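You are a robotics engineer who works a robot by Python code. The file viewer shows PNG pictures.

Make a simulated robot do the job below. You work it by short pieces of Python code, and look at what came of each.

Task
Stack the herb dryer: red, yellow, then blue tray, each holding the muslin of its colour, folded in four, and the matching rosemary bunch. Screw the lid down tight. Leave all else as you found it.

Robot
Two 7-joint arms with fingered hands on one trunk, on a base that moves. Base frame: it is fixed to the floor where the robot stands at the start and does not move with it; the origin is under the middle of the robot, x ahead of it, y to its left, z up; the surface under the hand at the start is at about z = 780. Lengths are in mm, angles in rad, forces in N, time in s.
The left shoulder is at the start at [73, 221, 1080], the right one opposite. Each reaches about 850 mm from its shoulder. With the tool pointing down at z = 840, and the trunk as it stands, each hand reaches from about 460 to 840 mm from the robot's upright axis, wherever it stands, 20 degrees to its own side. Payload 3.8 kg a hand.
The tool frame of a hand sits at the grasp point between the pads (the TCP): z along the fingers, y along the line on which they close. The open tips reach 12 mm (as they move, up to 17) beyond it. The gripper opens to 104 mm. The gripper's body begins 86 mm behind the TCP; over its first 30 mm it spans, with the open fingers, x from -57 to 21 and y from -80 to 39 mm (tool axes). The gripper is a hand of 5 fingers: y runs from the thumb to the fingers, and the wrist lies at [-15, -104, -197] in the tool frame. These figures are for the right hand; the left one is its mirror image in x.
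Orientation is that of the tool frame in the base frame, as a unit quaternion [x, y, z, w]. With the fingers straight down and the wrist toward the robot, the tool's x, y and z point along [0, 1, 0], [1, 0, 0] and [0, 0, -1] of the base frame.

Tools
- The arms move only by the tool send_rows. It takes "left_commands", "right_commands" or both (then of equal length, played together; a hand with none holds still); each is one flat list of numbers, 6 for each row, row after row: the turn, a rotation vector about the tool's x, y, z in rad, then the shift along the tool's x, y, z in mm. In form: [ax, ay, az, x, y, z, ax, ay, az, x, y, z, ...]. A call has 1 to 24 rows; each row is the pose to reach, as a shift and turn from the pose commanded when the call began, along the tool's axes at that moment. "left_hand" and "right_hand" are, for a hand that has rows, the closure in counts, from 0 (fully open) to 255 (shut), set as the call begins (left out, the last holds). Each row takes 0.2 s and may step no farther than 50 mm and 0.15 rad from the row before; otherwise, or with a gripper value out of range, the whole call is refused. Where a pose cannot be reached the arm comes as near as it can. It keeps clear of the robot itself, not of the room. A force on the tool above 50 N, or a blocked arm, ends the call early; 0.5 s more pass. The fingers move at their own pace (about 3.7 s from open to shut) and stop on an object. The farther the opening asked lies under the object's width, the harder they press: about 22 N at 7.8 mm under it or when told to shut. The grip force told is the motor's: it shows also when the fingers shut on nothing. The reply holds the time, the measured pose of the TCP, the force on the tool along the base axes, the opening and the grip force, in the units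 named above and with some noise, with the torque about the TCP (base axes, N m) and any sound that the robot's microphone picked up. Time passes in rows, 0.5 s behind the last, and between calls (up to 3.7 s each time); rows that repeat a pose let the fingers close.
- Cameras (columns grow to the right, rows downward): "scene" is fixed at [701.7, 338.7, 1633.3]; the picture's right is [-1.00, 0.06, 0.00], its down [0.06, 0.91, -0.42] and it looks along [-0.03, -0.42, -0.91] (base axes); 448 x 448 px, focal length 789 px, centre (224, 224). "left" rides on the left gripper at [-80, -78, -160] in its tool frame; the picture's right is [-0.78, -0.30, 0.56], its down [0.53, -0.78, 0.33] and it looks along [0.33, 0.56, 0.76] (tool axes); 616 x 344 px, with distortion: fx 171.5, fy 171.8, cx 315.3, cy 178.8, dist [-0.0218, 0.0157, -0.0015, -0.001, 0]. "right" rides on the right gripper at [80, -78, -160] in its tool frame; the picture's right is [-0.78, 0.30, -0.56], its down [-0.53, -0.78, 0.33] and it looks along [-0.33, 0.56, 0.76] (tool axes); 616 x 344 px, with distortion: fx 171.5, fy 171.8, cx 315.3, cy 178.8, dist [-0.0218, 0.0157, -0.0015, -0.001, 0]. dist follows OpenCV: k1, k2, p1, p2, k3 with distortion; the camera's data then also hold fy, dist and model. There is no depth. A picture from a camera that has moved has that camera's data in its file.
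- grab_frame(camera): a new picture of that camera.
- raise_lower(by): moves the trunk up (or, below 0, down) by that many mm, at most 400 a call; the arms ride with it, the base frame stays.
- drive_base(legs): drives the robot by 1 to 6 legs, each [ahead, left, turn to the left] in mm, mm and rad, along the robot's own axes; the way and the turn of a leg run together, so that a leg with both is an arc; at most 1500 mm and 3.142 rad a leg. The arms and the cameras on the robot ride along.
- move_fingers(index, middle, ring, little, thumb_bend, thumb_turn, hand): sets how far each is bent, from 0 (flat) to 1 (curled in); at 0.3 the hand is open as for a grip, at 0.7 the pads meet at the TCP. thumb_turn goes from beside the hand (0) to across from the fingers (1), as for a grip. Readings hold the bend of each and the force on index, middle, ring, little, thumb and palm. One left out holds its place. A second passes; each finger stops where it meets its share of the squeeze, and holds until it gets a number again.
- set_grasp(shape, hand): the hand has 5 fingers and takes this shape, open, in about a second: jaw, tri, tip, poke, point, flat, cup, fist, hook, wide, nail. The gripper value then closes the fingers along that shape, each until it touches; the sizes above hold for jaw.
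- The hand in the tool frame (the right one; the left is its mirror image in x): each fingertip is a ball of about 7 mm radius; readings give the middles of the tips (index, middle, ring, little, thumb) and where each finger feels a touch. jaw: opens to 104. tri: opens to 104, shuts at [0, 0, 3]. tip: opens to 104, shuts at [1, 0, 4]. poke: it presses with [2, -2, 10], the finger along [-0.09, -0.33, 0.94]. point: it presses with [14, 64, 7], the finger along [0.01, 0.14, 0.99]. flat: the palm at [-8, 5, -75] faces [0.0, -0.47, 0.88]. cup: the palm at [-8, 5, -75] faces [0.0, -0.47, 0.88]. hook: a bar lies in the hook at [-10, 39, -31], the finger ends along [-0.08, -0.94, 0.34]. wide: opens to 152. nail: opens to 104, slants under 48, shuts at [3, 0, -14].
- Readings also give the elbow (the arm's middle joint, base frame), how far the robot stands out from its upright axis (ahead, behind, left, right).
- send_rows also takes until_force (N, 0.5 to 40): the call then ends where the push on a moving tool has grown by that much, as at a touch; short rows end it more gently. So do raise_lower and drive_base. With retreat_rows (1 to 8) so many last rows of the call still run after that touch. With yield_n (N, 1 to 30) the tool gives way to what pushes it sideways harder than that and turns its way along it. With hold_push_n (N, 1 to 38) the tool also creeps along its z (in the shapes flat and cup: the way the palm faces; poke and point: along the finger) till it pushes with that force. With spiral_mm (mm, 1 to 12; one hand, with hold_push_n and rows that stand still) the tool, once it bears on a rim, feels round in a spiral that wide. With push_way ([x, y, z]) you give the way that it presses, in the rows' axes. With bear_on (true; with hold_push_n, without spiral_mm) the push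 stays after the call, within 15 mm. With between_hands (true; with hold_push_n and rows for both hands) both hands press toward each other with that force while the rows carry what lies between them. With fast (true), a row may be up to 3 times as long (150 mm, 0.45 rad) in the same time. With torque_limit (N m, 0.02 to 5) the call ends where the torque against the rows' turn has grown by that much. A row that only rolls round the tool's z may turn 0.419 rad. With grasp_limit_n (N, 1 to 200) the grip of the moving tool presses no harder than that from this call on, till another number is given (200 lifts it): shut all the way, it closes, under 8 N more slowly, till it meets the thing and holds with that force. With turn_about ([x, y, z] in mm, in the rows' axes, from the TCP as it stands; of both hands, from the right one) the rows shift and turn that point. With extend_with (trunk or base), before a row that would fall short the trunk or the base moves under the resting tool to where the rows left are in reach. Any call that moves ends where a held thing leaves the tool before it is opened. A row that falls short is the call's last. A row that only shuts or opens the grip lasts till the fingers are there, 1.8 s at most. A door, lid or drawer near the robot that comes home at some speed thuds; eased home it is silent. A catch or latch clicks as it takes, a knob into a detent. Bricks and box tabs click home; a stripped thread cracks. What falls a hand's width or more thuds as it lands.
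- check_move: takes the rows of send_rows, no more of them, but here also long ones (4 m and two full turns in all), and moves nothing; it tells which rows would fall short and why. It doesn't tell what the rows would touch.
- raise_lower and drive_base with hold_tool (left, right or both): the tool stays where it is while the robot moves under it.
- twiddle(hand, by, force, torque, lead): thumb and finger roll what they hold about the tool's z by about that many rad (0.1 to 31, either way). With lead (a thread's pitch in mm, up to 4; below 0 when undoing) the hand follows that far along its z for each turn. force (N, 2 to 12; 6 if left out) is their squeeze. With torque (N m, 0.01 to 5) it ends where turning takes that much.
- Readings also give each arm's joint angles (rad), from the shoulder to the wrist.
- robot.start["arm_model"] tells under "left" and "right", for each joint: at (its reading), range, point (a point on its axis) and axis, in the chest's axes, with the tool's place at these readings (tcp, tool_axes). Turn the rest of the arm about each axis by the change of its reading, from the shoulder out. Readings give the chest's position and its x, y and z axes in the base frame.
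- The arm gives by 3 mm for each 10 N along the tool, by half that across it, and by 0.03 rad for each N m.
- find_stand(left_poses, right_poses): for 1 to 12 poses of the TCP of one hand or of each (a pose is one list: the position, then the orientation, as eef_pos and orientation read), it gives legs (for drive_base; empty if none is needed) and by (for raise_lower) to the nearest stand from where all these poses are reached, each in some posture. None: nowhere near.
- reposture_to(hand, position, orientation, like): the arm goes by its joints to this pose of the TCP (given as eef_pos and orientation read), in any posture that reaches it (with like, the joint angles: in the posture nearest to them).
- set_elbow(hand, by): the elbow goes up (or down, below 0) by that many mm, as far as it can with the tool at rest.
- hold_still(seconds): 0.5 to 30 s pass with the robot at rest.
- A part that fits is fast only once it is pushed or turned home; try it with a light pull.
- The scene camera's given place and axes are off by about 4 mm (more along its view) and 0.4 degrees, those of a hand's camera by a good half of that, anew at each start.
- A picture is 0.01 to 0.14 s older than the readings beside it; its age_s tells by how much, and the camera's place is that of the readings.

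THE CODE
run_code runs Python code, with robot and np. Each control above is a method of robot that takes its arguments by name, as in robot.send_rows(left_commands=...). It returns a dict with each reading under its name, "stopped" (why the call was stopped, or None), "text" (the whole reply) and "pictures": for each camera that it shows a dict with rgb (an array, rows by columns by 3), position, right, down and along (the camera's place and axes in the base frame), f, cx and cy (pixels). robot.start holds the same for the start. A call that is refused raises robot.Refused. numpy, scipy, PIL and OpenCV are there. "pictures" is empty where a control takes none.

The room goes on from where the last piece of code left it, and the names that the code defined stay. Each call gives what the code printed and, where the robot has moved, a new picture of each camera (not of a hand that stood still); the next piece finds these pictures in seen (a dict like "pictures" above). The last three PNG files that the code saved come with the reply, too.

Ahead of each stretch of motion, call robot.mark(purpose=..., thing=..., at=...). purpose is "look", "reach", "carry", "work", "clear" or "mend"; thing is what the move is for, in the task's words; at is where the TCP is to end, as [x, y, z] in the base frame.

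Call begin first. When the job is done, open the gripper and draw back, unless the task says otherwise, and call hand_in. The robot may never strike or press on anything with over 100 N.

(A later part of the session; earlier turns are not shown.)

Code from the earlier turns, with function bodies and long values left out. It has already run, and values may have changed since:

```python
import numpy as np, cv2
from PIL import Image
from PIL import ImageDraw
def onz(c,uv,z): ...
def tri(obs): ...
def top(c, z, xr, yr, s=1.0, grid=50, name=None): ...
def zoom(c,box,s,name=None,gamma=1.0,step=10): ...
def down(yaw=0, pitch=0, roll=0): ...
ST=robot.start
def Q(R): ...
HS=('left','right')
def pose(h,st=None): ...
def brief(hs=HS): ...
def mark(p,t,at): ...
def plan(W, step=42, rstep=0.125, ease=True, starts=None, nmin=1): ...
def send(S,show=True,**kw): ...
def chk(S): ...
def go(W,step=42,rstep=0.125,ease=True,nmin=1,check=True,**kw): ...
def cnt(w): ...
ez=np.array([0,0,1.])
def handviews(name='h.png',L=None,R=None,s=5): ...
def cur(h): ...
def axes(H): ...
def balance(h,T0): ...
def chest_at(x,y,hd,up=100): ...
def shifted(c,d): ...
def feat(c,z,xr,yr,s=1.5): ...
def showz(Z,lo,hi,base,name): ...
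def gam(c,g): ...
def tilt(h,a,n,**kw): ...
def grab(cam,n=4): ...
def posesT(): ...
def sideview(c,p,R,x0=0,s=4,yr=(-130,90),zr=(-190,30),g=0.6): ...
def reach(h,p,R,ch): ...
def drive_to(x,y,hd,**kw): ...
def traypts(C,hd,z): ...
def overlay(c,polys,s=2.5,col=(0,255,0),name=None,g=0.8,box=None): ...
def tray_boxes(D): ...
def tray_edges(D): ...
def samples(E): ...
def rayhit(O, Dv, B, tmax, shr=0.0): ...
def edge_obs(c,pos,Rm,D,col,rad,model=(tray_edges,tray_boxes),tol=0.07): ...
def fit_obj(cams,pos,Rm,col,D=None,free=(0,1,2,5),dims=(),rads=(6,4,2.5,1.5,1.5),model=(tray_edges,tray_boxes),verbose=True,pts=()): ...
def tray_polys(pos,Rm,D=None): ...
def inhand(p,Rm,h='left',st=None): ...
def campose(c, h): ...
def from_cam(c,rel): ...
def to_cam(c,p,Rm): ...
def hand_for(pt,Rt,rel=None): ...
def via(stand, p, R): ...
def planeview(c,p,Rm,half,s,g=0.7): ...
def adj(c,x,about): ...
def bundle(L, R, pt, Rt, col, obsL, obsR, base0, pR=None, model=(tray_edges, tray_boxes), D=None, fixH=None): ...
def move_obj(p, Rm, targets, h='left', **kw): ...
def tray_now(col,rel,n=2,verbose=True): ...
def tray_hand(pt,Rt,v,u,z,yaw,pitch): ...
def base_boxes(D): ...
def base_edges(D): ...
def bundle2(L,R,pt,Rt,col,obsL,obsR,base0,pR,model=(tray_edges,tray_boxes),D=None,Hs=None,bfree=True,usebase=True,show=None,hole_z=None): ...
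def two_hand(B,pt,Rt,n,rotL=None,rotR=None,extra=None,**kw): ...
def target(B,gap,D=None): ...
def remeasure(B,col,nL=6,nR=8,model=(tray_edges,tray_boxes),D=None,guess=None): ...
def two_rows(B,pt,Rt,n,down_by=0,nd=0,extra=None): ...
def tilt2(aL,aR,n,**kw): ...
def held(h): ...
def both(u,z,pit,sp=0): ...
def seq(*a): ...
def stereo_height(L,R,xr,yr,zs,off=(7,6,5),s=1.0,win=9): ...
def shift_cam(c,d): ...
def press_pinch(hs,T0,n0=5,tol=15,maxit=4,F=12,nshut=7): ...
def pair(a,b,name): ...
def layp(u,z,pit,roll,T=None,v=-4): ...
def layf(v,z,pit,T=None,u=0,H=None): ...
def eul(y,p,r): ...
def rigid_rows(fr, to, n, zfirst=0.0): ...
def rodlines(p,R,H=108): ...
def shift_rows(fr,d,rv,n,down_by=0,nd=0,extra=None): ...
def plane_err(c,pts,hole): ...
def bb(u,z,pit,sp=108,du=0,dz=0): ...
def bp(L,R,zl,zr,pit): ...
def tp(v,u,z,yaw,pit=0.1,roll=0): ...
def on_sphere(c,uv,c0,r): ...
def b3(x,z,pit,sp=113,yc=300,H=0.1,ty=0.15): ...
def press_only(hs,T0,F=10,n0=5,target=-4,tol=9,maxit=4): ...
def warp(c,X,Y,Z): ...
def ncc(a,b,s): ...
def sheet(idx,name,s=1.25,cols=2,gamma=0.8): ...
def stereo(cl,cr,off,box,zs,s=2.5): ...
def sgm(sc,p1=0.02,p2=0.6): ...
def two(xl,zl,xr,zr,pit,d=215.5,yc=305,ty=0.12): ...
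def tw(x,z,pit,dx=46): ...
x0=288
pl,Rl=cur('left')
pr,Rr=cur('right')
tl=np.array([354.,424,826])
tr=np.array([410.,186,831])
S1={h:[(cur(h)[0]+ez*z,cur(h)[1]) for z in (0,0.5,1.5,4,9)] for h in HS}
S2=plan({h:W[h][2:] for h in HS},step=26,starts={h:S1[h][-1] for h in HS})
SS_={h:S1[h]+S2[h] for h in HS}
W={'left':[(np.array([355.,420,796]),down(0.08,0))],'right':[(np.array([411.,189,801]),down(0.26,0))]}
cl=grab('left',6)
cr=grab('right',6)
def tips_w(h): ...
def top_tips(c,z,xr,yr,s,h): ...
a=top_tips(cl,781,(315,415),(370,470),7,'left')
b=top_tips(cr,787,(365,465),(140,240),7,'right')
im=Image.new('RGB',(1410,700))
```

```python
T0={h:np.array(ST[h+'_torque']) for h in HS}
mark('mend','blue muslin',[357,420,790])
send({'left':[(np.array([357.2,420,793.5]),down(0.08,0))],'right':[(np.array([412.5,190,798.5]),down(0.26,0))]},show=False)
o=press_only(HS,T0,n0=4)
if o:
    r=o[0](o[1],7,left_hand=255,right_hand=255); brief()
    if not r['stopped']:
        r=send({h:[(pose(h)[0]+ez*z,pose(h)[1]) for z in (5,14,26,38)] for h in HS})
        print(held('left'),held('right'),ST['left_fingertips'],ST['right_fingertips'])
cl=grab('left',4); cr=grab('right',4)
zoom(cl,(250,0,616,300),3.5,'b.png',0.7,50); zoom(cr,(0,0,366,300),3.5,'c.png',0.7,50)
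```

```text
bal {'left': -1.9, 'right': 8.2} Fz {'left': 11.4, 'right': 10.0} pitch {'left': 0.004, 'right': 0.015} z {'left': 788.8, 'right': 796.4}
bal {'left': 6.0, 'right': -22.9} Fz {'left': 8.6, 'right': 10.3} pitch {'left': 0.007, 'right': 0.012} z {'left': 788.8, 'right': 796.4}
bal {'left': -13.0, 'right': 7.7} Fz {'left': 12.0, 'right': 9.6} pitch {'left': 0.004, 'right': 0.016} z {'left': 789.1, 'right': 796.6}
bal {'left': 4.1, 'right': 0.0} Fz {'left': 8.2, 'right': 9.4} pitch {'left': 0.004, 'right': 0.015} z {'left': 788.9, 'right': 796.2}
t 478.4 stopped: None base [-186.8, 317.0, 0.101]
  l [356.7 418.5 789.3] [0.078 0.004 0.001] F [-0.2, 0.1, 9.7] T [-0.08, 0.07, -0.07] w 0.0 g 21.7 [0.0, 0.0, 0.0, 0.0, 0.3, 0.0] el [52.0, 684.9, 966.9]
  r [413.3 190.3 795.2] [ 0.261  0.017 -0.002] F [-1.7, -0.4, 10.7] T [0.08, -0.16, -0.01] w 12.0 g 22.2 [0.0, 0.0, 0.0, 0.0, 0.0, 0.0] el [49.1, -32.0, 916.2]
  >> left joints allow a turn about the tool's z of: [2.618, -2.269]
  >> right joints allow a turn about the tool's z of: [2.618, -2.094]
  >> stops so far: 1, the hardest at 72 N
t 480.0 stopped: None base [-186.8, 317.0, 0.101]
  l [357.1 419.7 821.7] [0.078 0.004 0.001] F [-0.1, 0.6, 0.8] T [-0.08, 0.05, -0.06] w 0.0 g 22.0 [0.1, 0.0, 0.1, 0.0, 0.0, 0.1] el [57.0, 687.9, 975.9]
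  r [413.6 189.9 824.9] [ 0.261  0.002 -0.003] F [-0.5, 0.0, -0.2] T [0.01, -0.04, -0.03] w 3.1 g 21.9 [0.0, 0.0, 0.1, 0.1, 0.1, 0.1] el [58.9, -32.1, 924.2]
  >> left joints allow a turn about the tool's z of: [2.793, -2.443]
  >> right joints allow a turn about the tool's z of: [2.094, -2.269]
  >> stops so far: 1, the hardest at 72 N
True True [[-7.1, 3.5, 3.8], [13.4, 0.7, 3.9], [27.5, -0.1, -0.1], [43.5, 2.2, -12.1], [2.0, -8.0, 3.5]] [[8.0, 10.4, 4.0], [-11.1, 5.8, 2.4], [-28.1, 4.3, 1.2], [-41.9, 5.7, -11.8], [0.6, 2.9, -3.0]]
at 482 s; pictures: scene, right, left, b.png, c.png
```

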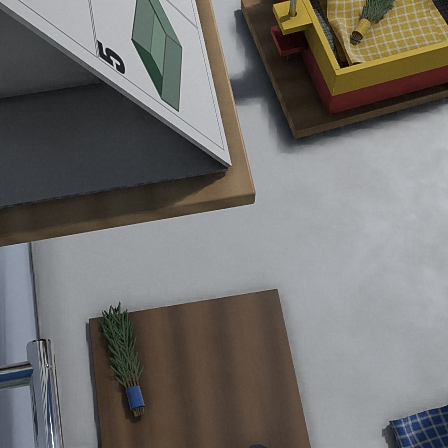

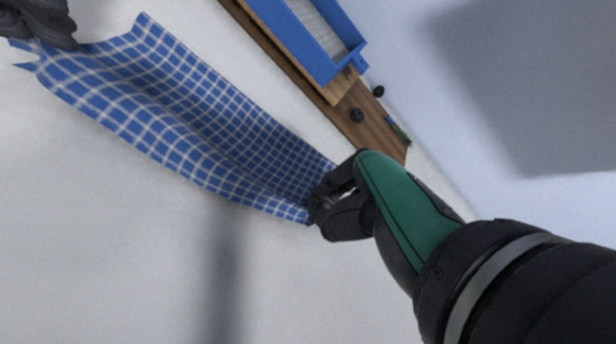

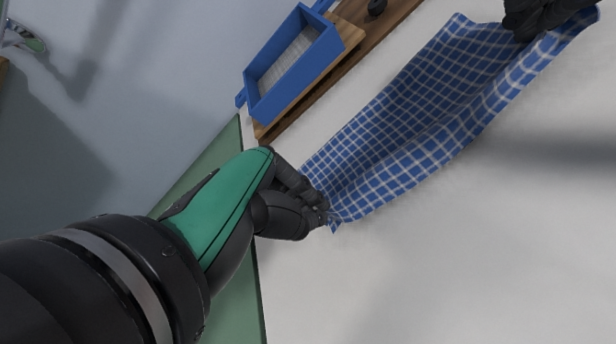

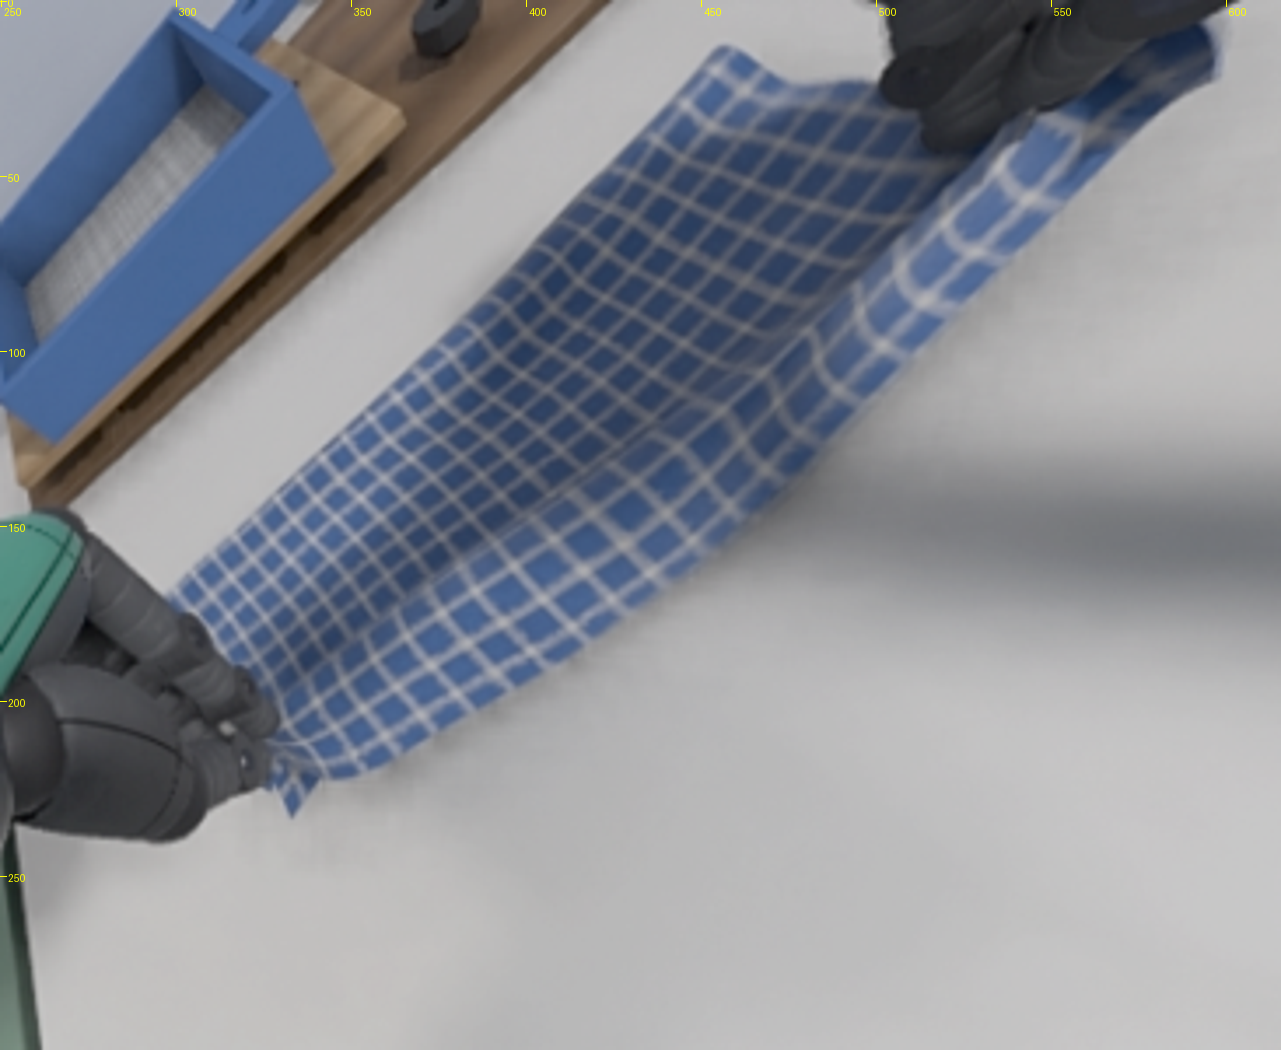

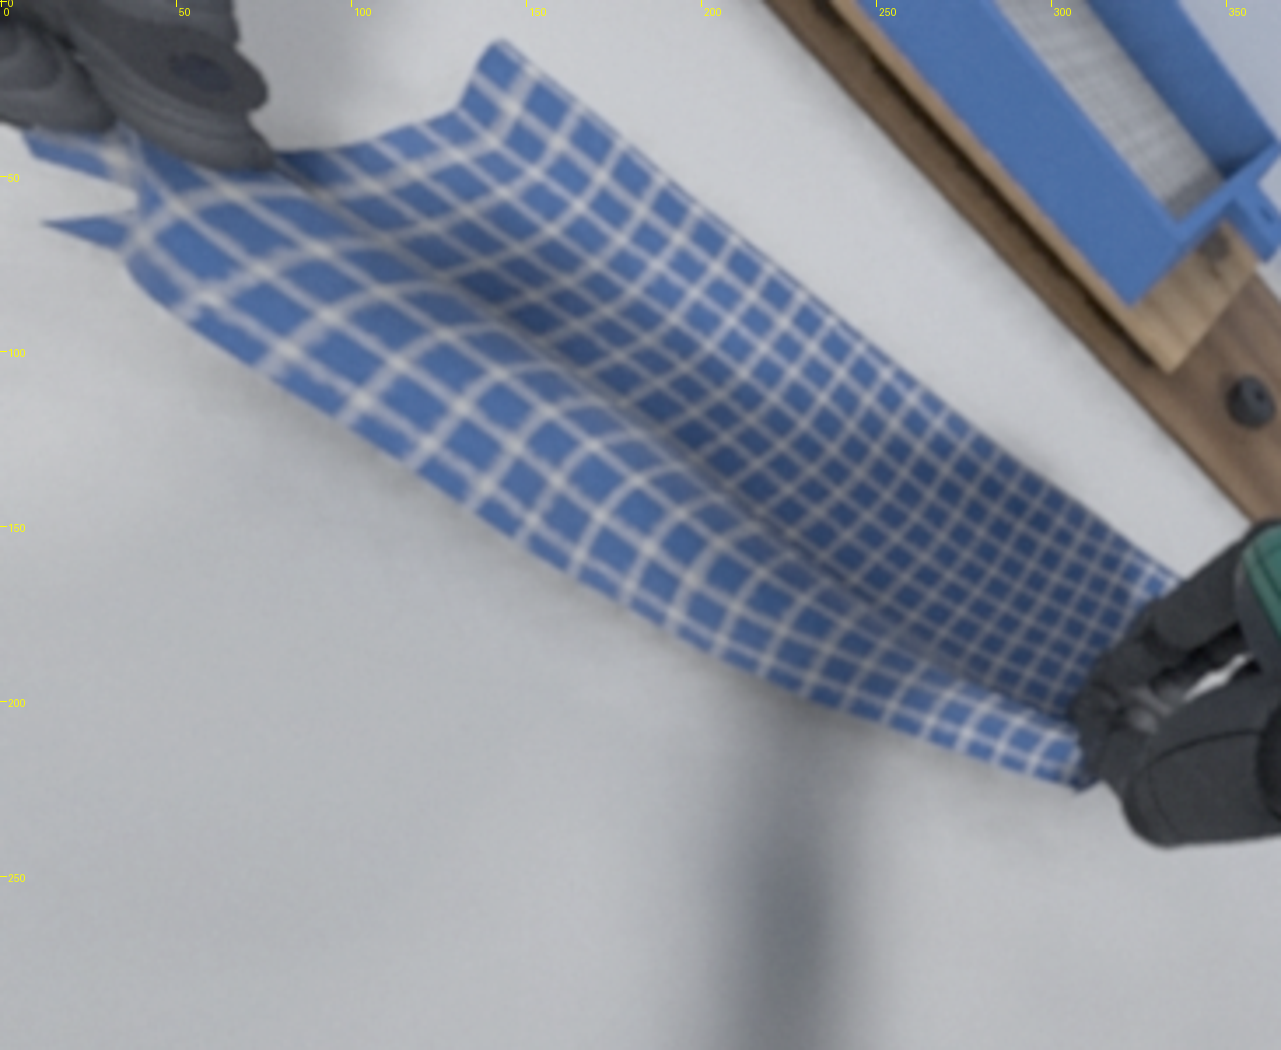

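```python
cl=grab('left',8); cr=grab('right',8)
a=zoom(cl,(290,180,370,250),9,None,0.6,10); b=zoom(cr,(0,15,80,85),9,None,0.6,10)
c=zoom(cl,(520,0,616,70),7.5,None,0.6,10); d=zoom(cr,(270,180,350,250),9,None,0.6,10)
im=Image.new('RGB',(1450,1270)); im.paste(a,(0,0)); im.paste(b,(730,0)); im.paste(c,(0,640)); im.paste(d,(730,640)); im.save('a.png')
cr2=shift_cam(cr,[-3,-5,-5])
print(tri([(cl,(333,233)),(cr2,(12,63))]), tri([(cl,(333,233)),(cr2,(9,44))]))
print(onz(cr2,(12,63),782),onz(cr2,(12,63),800),onz(cl,(333,233),782),onz(cl,(333,233),800))
```

```text
(array([341.4, 432.4, 774.3]), array([1.6, 1.6])) (array([341.2, 423.8, 794.8]), array([6.8, 6.8]))
[341.74301775 426.16647011 782.        ] [339.1144894  409.47728514 800.        ] [337.70913053 427.97810249 782.        ] [332.87572505 419.26515204 800.        ]
at 490 s; pictures: a.png
```

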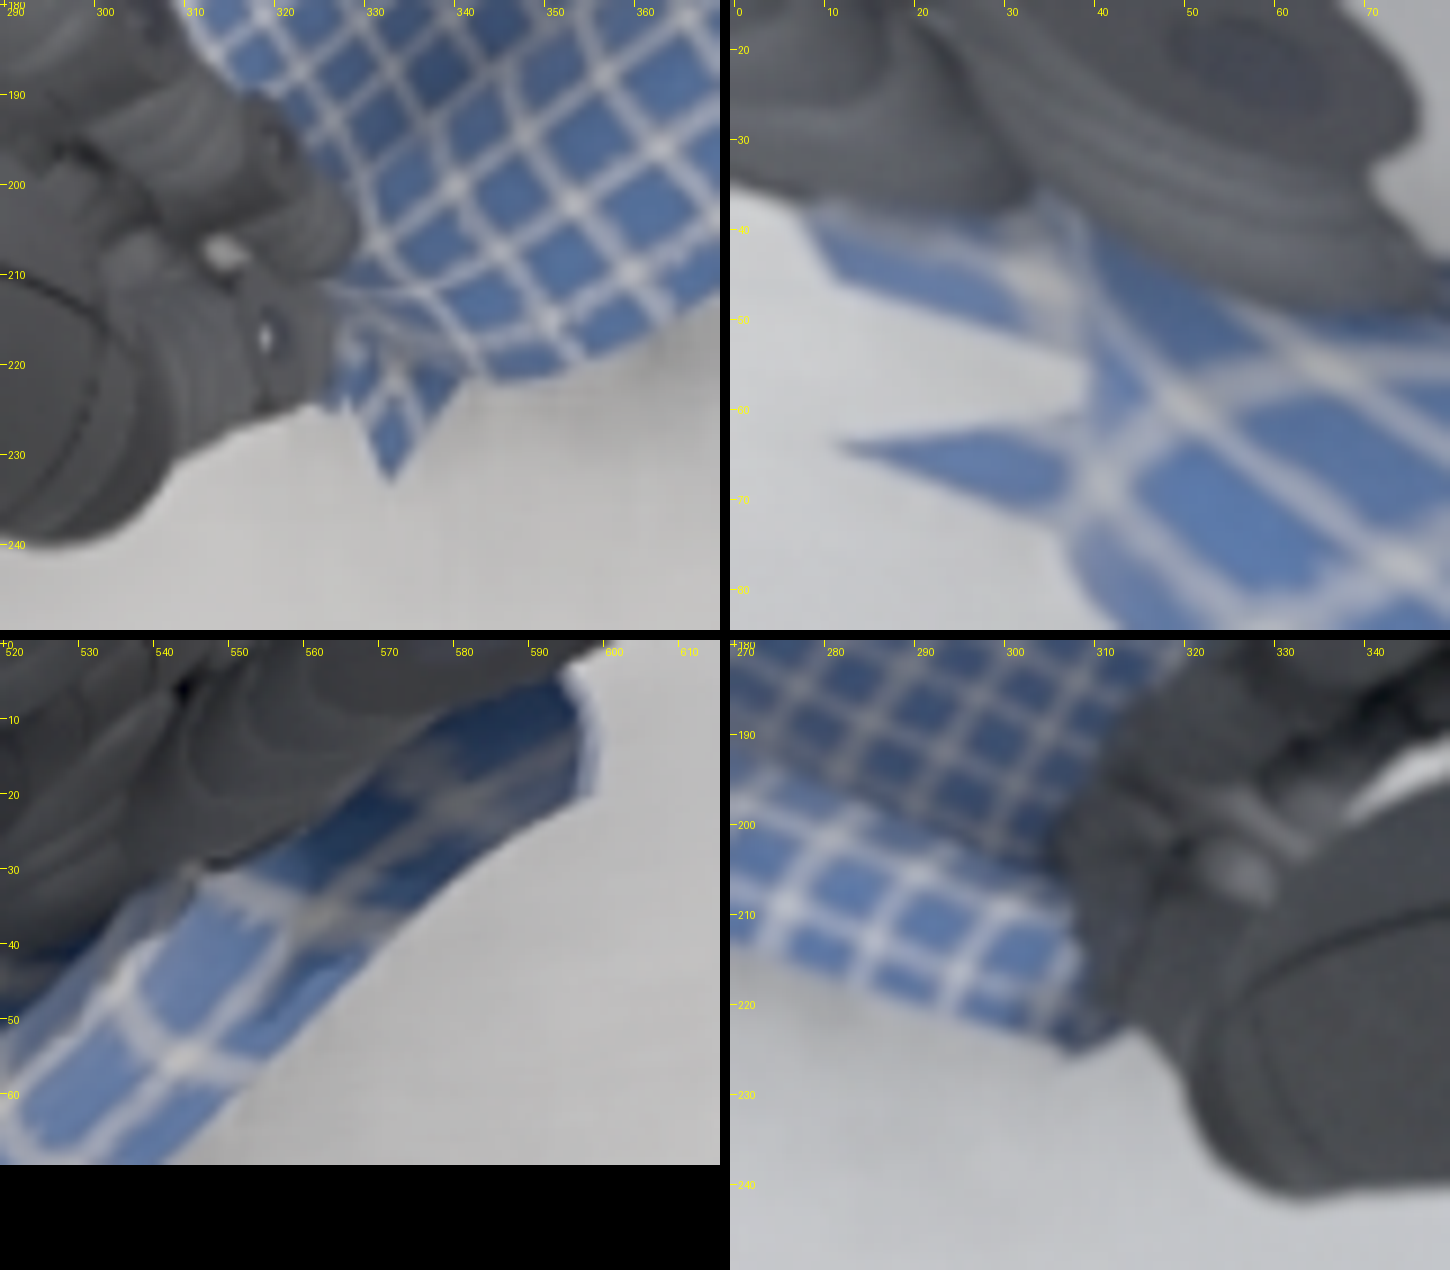

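```python
def two2(xl,zl,xr,zr,pit,d=238.,yc=303,ty=0.10):
    dx=xr-xl; dz=zr-zl; dy=np.sqrt(d*d-dx*dx-dz*dz); Hh=np.arctan2(dx,dy); y0=yc+((xl+xr)/2-385)*0.15
    return {'left':(np.array([xl,y0+dy/2,790.+zl]),down(Hh-ty,pit)),'right':(np.array([xr+5,y0-dy/2+3,795.+zr]),down(Hh+ty,pit))}
W=seq(two2(385,72,436,76,0.0),two2(435,118,485,128,0.02),two2(478,146,526,162,0.05))
for h in HS: print([np.round(w[0]).tolist() for w in W[h]])
mark('mend','blue muslin',W['left'][-1][0])
r=go(W,step=18)
print(held('left'),held('right'))
cl=grab('left',2); cr=grab('right',2)
top(cl,782,(300,540),(140,480),4,50,'a.png'); top(cr,787,(300,540),(140,480),4,50,'b.png')
```

```text
[[385.0, 423.0, 862.0], [435.0, 430.0, 908.0], [478.0, 437.0, 936.0]]
[[441.0, 194.0, 871.0], [490.0, 201.0, 923.0], [531.0, 207.0, 957.0]]
check: every row is in reach
t 492.9 stopped: None base [-186.8, 317.0, 0.101]
  l [478.3 436.9 935.2] [0.107 0.048 0.003] F [-0.3, 0.6, 0.8] T [-0.12, 0.02, -0.09] w 0.0 g 22.1 [0.1, 0.0, 0.0, 0.0, 0.0, 0.1] el [114.9, 637.0, 1041.1]
  r [530.3 207.4 957.2] [0.301 0.049 0.001] F [-0.5, 0.1, -0.3] T [0.05, -0.08, -0.02] w 1.8 g 21.8 [0.1, 0.0, 0.0, 0.1, 0.0, 0.0] el [153.9, 35.1, 1009.1]
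  >> left joints allow a turn about the tool's z of: [1.571, -1.222]
  >> right joints allow a turn about the tool's z of: [1.571, -1.047]
  >> stops so far: 1, the hardest at 72 N
True True
at 494 s; pictures: scene, right, left, a.png, b.png
```

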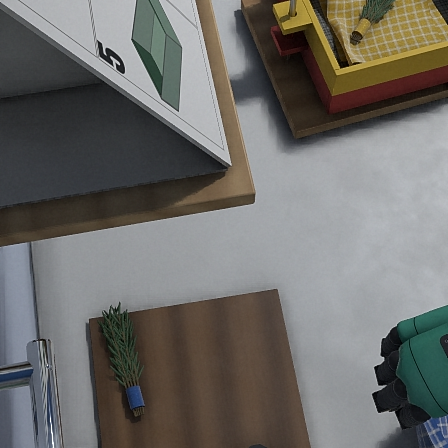

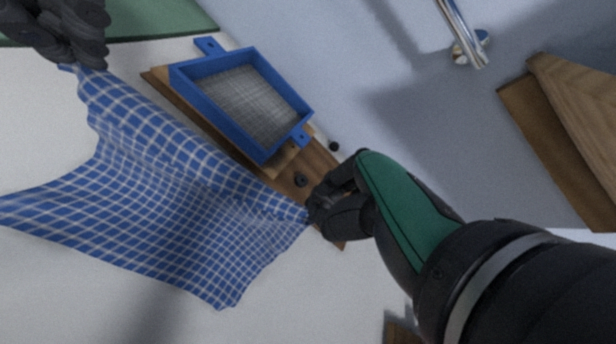

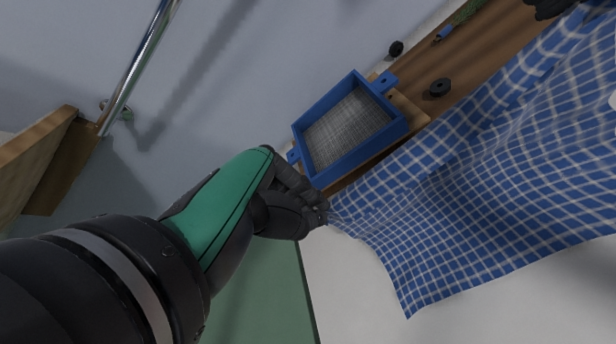

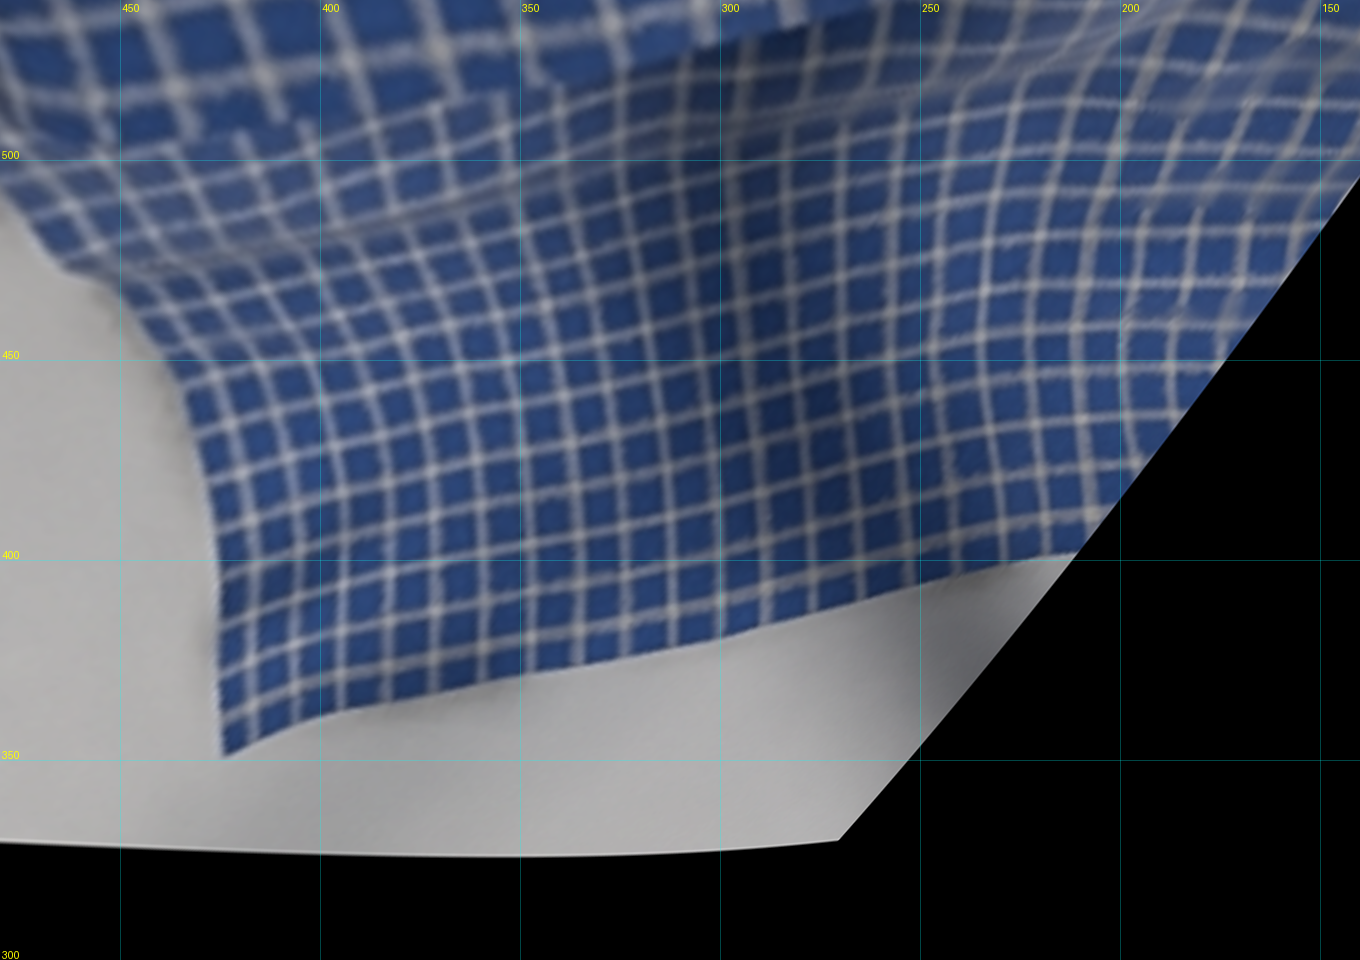

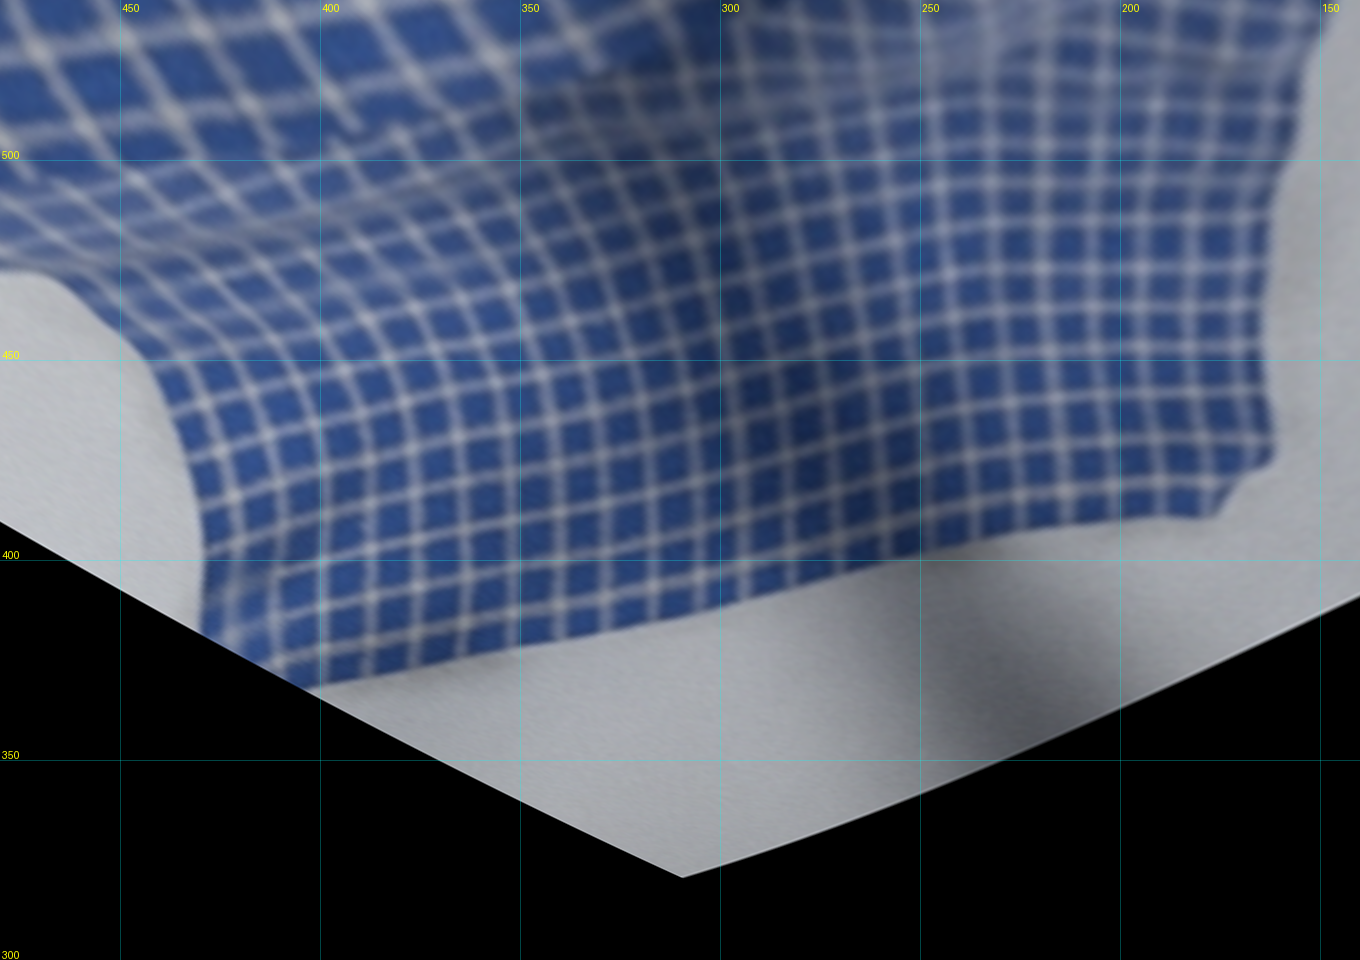

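```python
def fo(d,z,pit,yc=300):
    a,b=axes(0.2); c=np.array([515.,yc+19,0])+a*d
    return {'left':(c+b*119.5+ez*(790+z),down(0.2-0.11,pit)),'right':(c-b*119.5+[5,3,0]+ez*(795+z),down(0.2+0.09,pit))}
pts=[(18,118,0.08),(26,92,0.10),(5,84,0.08),(-28,86,0.04),(-62,70,0.0),(-88,47,-0.04),(-104,27,-0.06)]
W=seq(*[fo(*p) for p in pts])
for h in HS: print([np.round(w[0]).tolist() for w in W[h]])
print(fo(-115,10,0))
mark('work','blue muslin',fo(-115,10,0)['left'][0])
r=go(W,step=17)
print(held('left'),held('right'))
cl=grab('left',2); cr=grab('right',2)
top(cl,782,(320,570),(140,480),4,50,'a.png'); top(cr,787,(320,570),(140,480),4,50,'b.png')
```

```text
[[509.0, 440.0, 908.0], [517.0, 441.0, 882.0], [496.0, 437.0, 874.0], [464.0, 431.0, 876.0], [430.0, 424.0, 860.0], [405.0, 419.0, 837.0], [389.0, 415.0, 817.0]]
[[561.0, 208.0, 913.0], [569.0, 210.0, 887.0], [549.0, 206.0, 879.0], [516.0, 199.0, 881.0], [483.0, 193.0, 865.0], [457.0, 187.0, 842.0], [442.0, 184.0, 822.0]]
{'left': (array([378.55135852, 413.27098301, 800.        ]), array([[-0.08987855,  0.99595273,  0.        ],
       [ 0.99595273,  0.08987855,  0.        ],
       [ 0.        ,  0.        , -1.        ]])), 'right': (array([431.03332858, 182.03507091, 805.        ]), array([[-0.28595223,  0.95824388,  0.        ],
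       [ 0.95824388,  0.28595223,  0.        ],
       [ 0.        ,  0.        , -1.        ]]))}
check: every row is in reach
t 497.8 stopped: None base [-186.8, 317.0, 0.101]
  l [388.5 415.2 817.7] [ 0.091 -0.061  0.004] F [-0.2, 0.4, 0.4] T [-0.12, -0.03, -0.08] w 0.0 g 21.9 [0.1, 0.0, 0.0, 0.0, 0.1, 0.0] el [76.0, 664.0, 981.9]
  r [442.8 183.8 821.9] [ 0.291 -0.052  0.006] F [-0.7, 0.9, 0.0] T [-0.01, -0.08, -0.04] w 1.4 g 22.1 [0.1, 0.0, 0.0, 0.1, 0.0, 0.1] el [83.0, -17.0, 936.2]
  >> left joints allow a turn about the tool's z of: [2.094, -1.745]
  >> right joints allow a turn about the tool's z of: [2.094, -1.571]
  >> stops so far: 1, the hardest at 72 N
True True
at 499 s; pictures: scene, right, left, a.png, b.png
```

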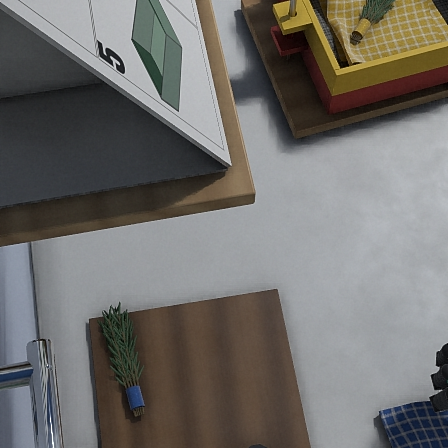

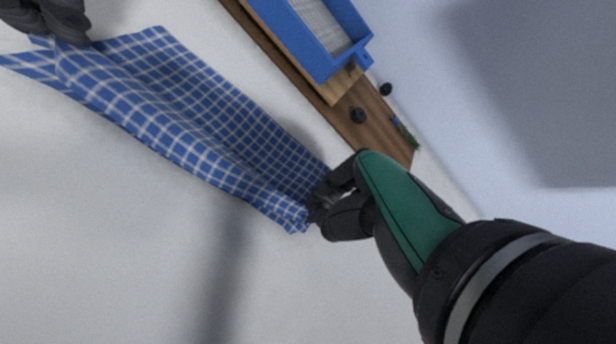

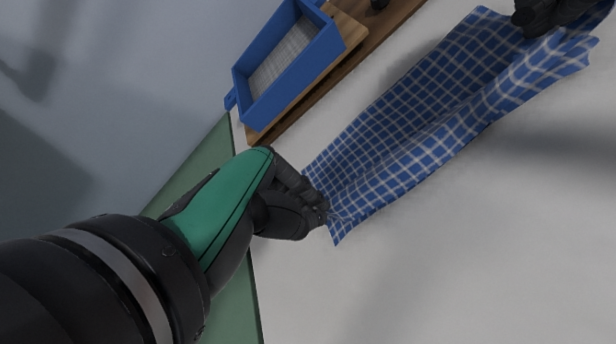

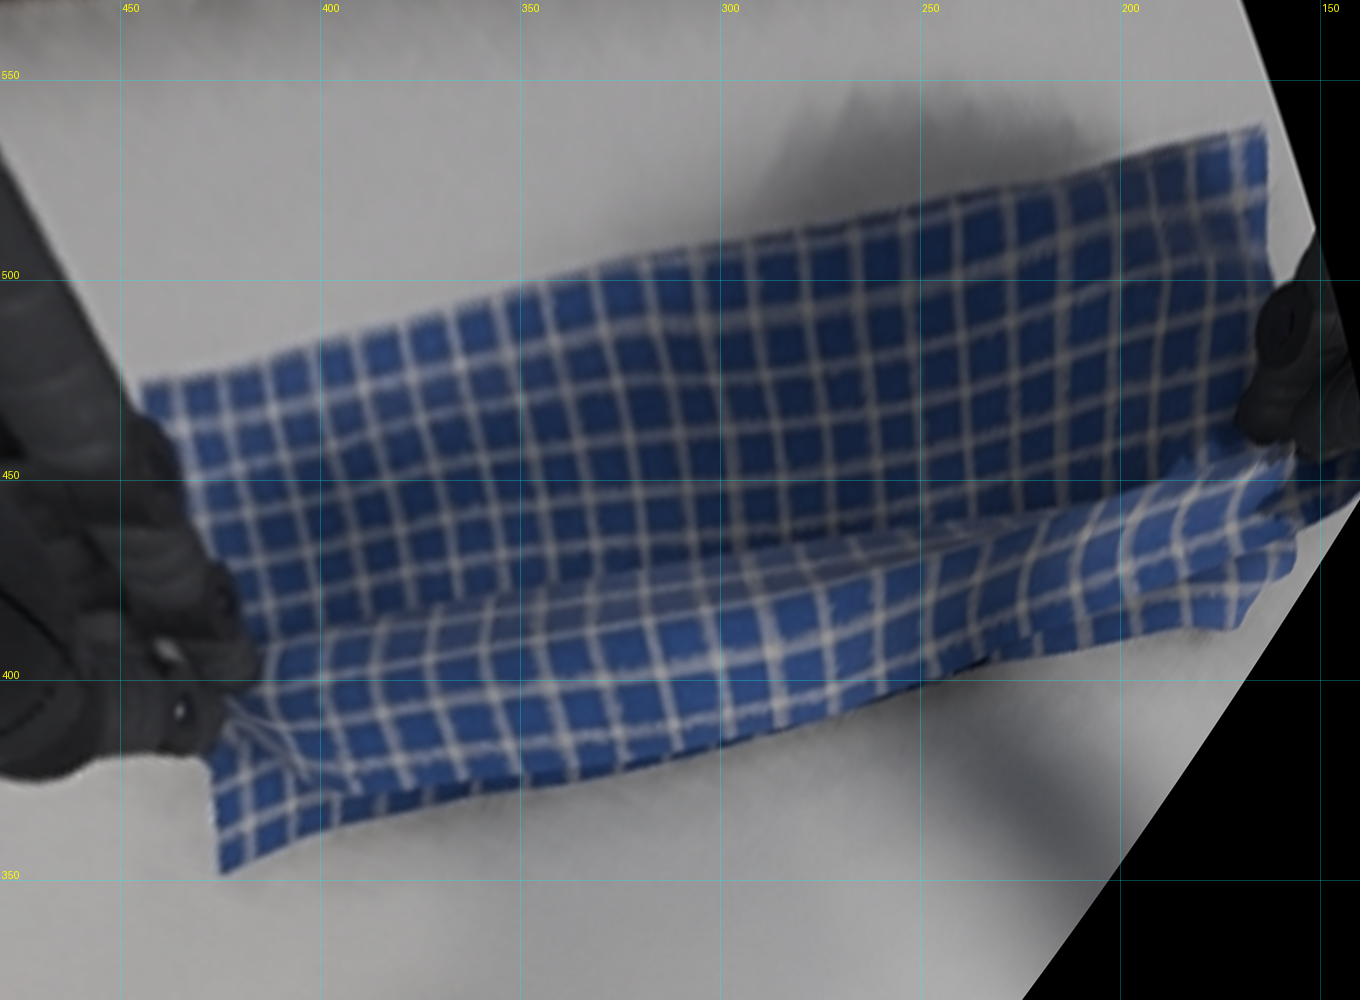

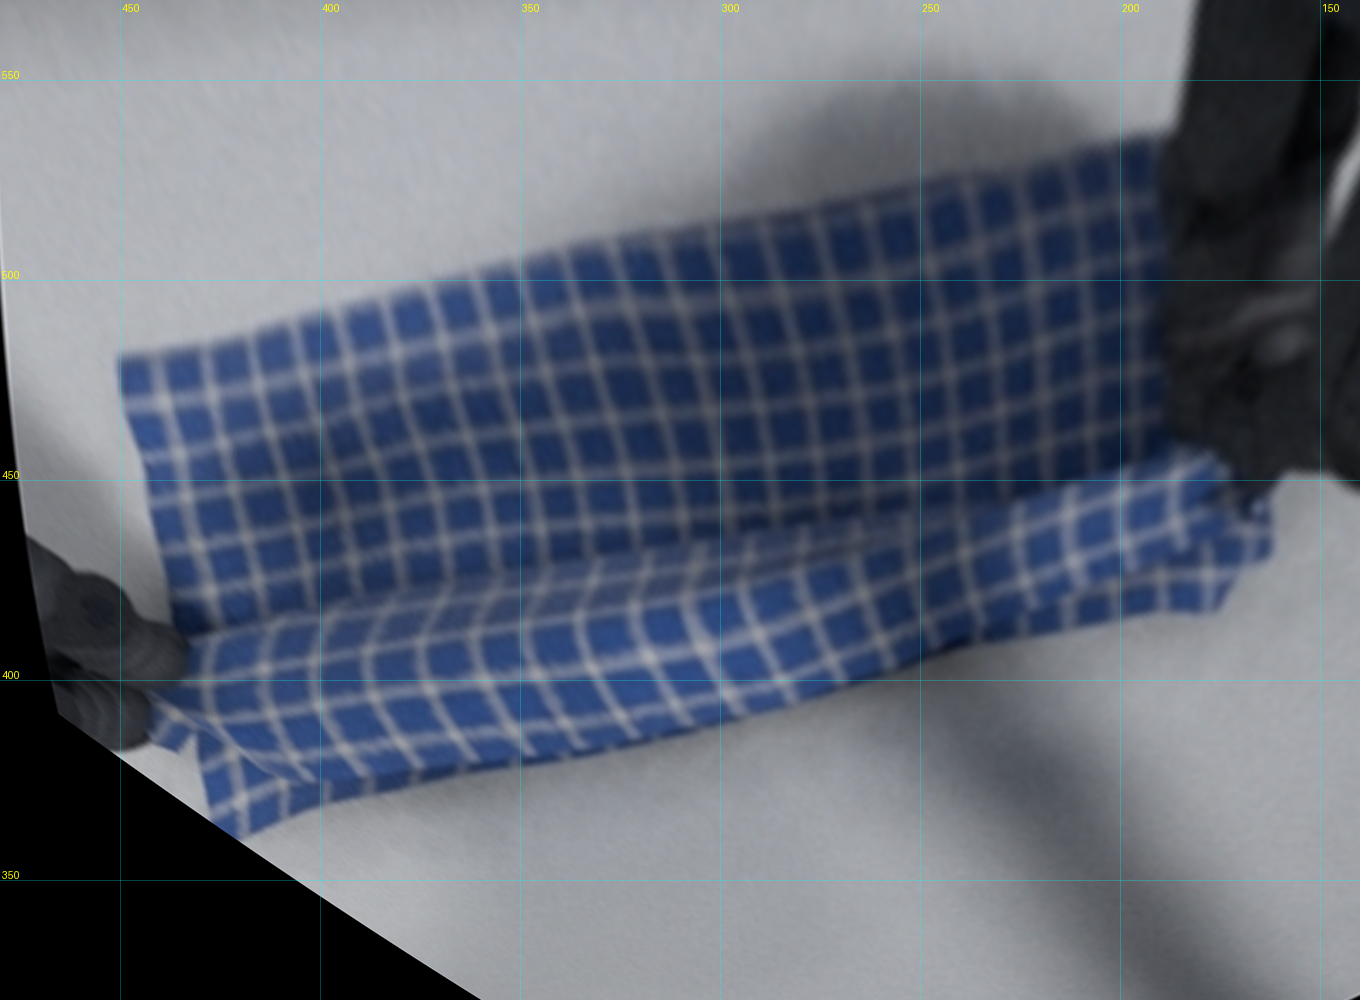

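```python
def profiles(cl,cr,box,zs,ys,xr,off=(3,5,5),name='b.png',s=2.0,axis=1):
    sc,o,d,blue=stereo(cl,cr,off,box,zs,s)
    ix=sgm(sc); Z=zs[ix]; m=np.take_along_axis(sc,ix[None],0)[0]
    Pp=o+d*((Z[...,None]-o[2])/d[...,2:])
    v=np.clip((Z-zs[0])/(zs[-1]-zs[0]),0,1); im=cv2.applyColorMap((v*255).astype(np.uint8),cv2.COLORMAP_TURBO)[...,::-1].copy(); im[(m<0.3)|~blue]=0
    Image.fromarray(im).resize((im.shape[1]*2,im.shape[0]*2)).save('a.png')
    k_=3.4; w=int((xr[1]-xr[0])*k_)+20; h=int((zs[-1]-zs[0])*k_)+40
    im=Image.new('RGB',(w*2,h*((len(ys)+1)//2)),'white'); dr=ImageDraw.Draw(im)
    for k,y in enumerate(ys):
        ok=(m>0.4)&blue&(abs(Pp[...,axis]-y)<2); ox,oy=(k%2)*w,(k//2)*h
        for x in range(xr[0],xr[1]+1,20): dr.line([(ox+(x-xr[0])*k_,oy),(ox+(x-xr[0])*k_,oy+h-25)],fill=(220,220,220)); dr.text((ox+(x-xr[0])*k_,oy+h-22),str(x),fill='black')
        for z in range(int(np.ceil(zs[0]/10)*10),int(zs[-1])+1,10): dr.line([(ox,oy+(zs[-1]-z)*k_),(ox+w-20,oy+(zs[-1]-z)*k_)],fill=(220,220,220)); dr.text((ox,oy+(zs[-1]-z)*k_),str(z),fill='black')
        for p in Pp[ok]: dr.point((ox+(p[1-axis]-xr[0])*k_,oy+(zs[-1]-p[2])*k_),fill='blue')
        dr.text((ox+200,oy+10),f'{y}',fill='red')
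    im.save(name); return Pp,m,blue
for dx in (1,2,3,4,5,6):
    sc,o,d,blue=stereo(cl,cr,(dx,5,5),(320,40,560,230),np.arange(772,825,2.),2.5); print(dx,sc.max(0)[blue].mean().round(3),end='; ')
_=profiles(cl,cr,(300,0,610,250),np.arange(770,830,0.75),(400,370,335,300,260,215),(340,540))
```

```text
1 0.362; 2 0.571; 3 0.743; 4 0.845; 5 0.808; 6 0.684;
at 499 s; pictures: a.png, b.png
```

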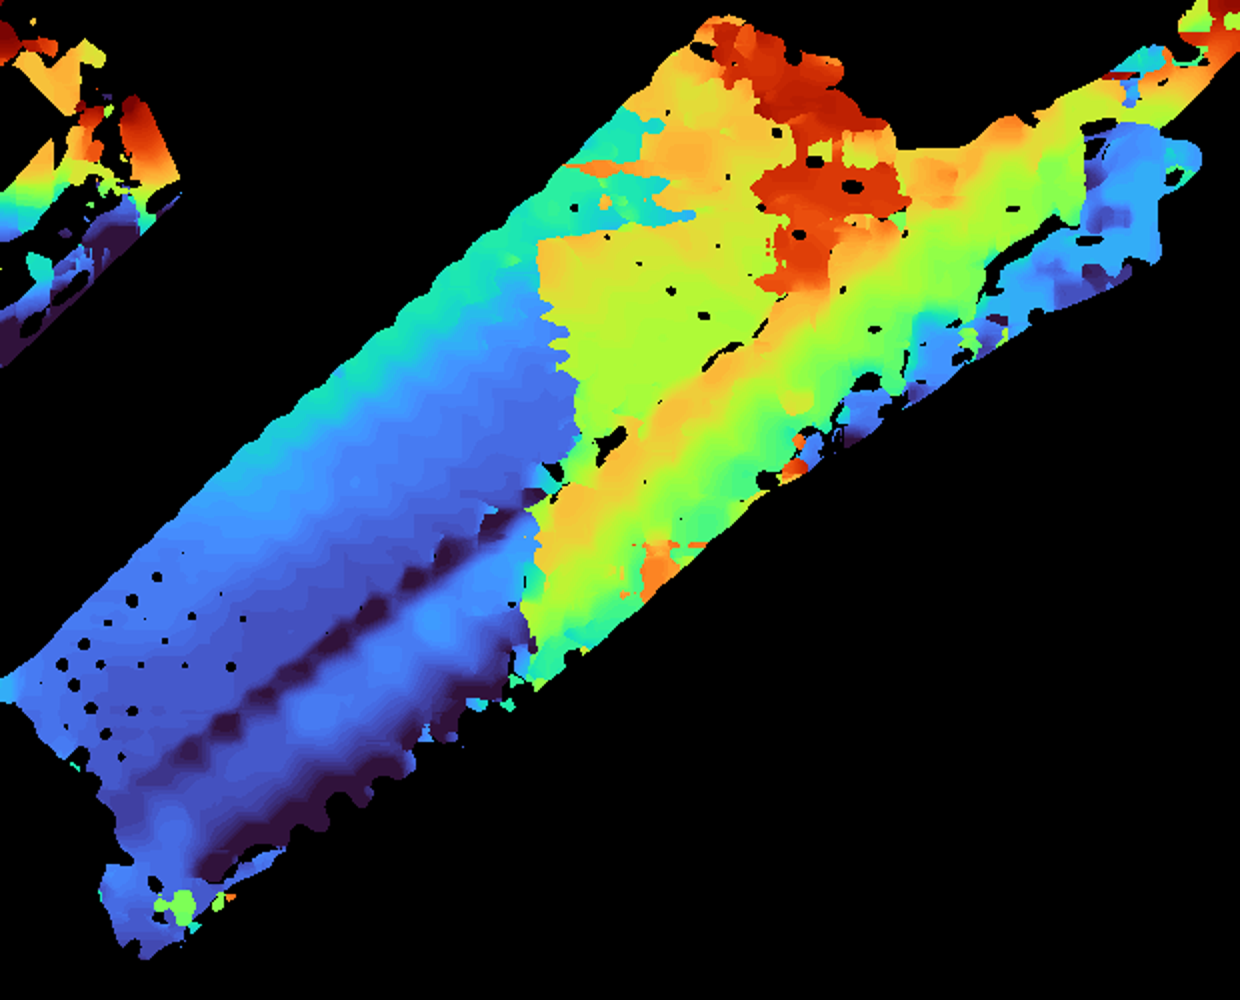

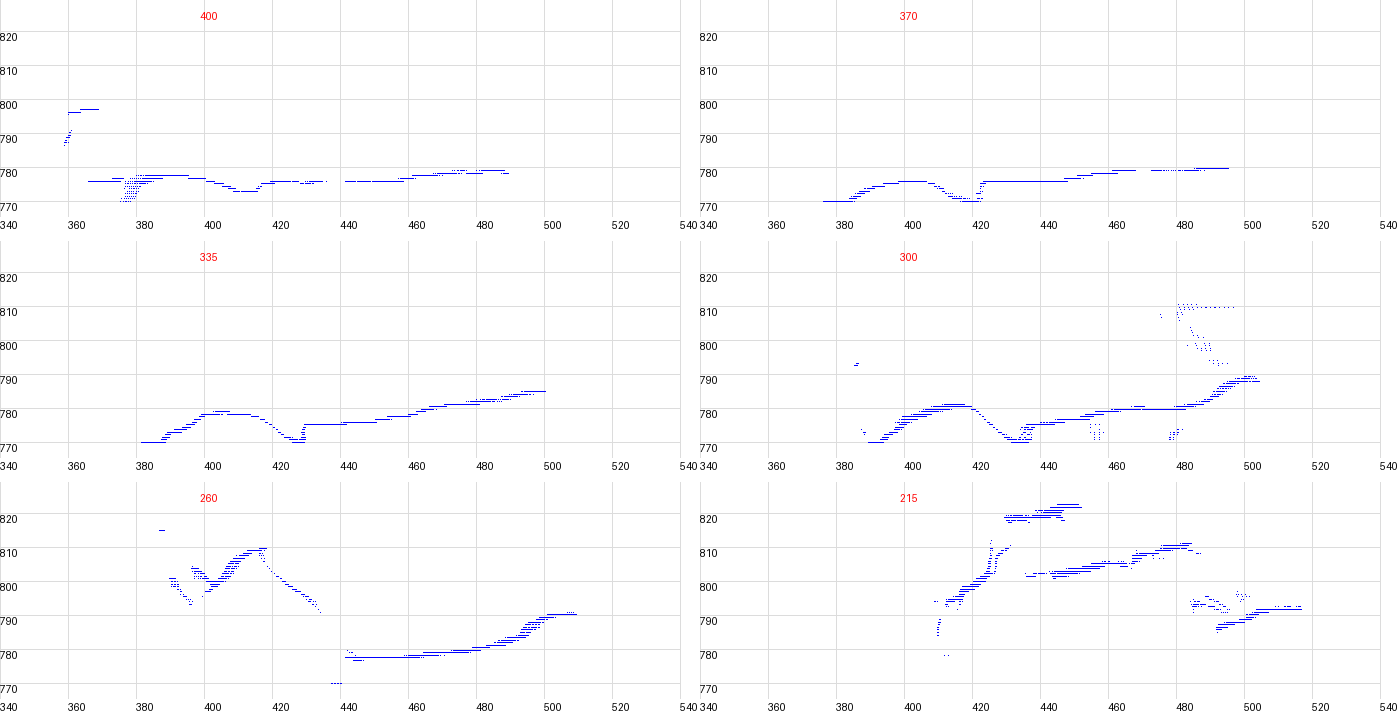

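```python
a,b=axes(0.2)
pl,Rl=cur('left'); pr,Rr=cur('right')
S0={'left':[(pl-a*d-ez*z,Rl) for d,z in ((4,3),(9,9),(12,14),(12.5,15))],'right':[(pr-a*d-ez*z,Rr) for d,z in ((3,3),(6,9),(8,14),(8.5,15))]}
mark('work','blue muslin',S0['left'][-1][0])
r=send(S0)
S1={h:[(cur(h)[0]+ez*z-a*d,cur(h)[1]) for z,d in ((0,0),(0,0.5),(1,1),(4,1.5),(10,2))] for h in HS}
pl,pr=S1['left'][-1][0],S1['right'][-1][0]
W={'left':[(pl+[4,-3,34],down(0.0,-0.03)),(np.array([415,355,862.]),down(-0.7,0)),(np.array([441,303,848.]),down(-1.37,0))],
   'right':[(pr+[0,-6,34],down(0.29,-0.02)),(np.array([452,110,895.]),down(0.33,0.03)),(np.array([470,30,924.]),down(0.36,0.05))]}
S2=plan(W,step=30,rstep=0.135,starts={h:S1[h][-1] for h in HS})
SS_={h:S1[h]+S2[h] for h in HS}
mark('reach','blue muslin',[441,303,790])
if not r['stopped'] and chk(SS_): r=send(SS_,left_hand=cnt(34),right_hand=cnt(32))
cl=grab('left',3); cr=grab('right',3)
top(cl,783,(320,570),(140,480),4,50,'a.png'); top(cr,788,(320,570),(140,480),4,50,'b.png')
```

```text
t 500.6 stopped: None base [-186.8, 317.0, 0.101]
  l [376.6 412.8 802.5] [ 0.091 -0.061  0.004] F [0.0, -0.1, 0.4] T [-0.11, 0.0, -0.06] w 0.0 g 22.1 [0.0, 0.0, 0.1, 0.0, 0.0, 0.1] el [68.9, 667.1, 974.0]
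  r [434.3 181.8 806.7] [ 0.291 -0.055  0.004] F [-0.8, 0.7, 0.0] T [0.05, -0.09, -0.02] w 1.4 g 21.9 [0.0, 0.0, 0.1, 0.0, 0.0, 0.0] el [73.0, -22.0, 929.0]
  >> left joints allow a turn about the tool's z of: [2.094, -1.745]
  >> right joints allow a turn about the tool's z of: [1.571, -1.745]
  >> stops so far: 1, the hardest at 72 N
check: every row is in reach
t 505.7 stopped: None base [-186.8, 317.0, 0.101]
  l [440.6 303.5 848.2] [-1.376  0.008 -0.003] F [0.1, 0.6, 0.8] T [-0.01, 0.0, -0.02] w 32.6 g 0.2 [0.0, 0.0, 0.0, 0.0, 0.1, 0.0] el [132.0, 539.1, 1044.9]
  r [470.6  30.2 924.4] [ 0.36   0.045 -0.005] F [-0.4, -0.2, -0.4] T [0.05, -0.09, -0.01] w 31.0 g 0.2 [0.1, 0.0, 0.0, 0.2, 0.0, 0.0] el [73.9, -80.1, 983.9]
  >> left joints allow a turn about the tool's z of: [0.175, -2.269]
  >> right joints allow a turn about the tool's z of: [2.618, -1.222]
  >> stops so far: 1, the hardest at 72 N
at 506 s; pictures: scene, right, left, a.png, b.png
```

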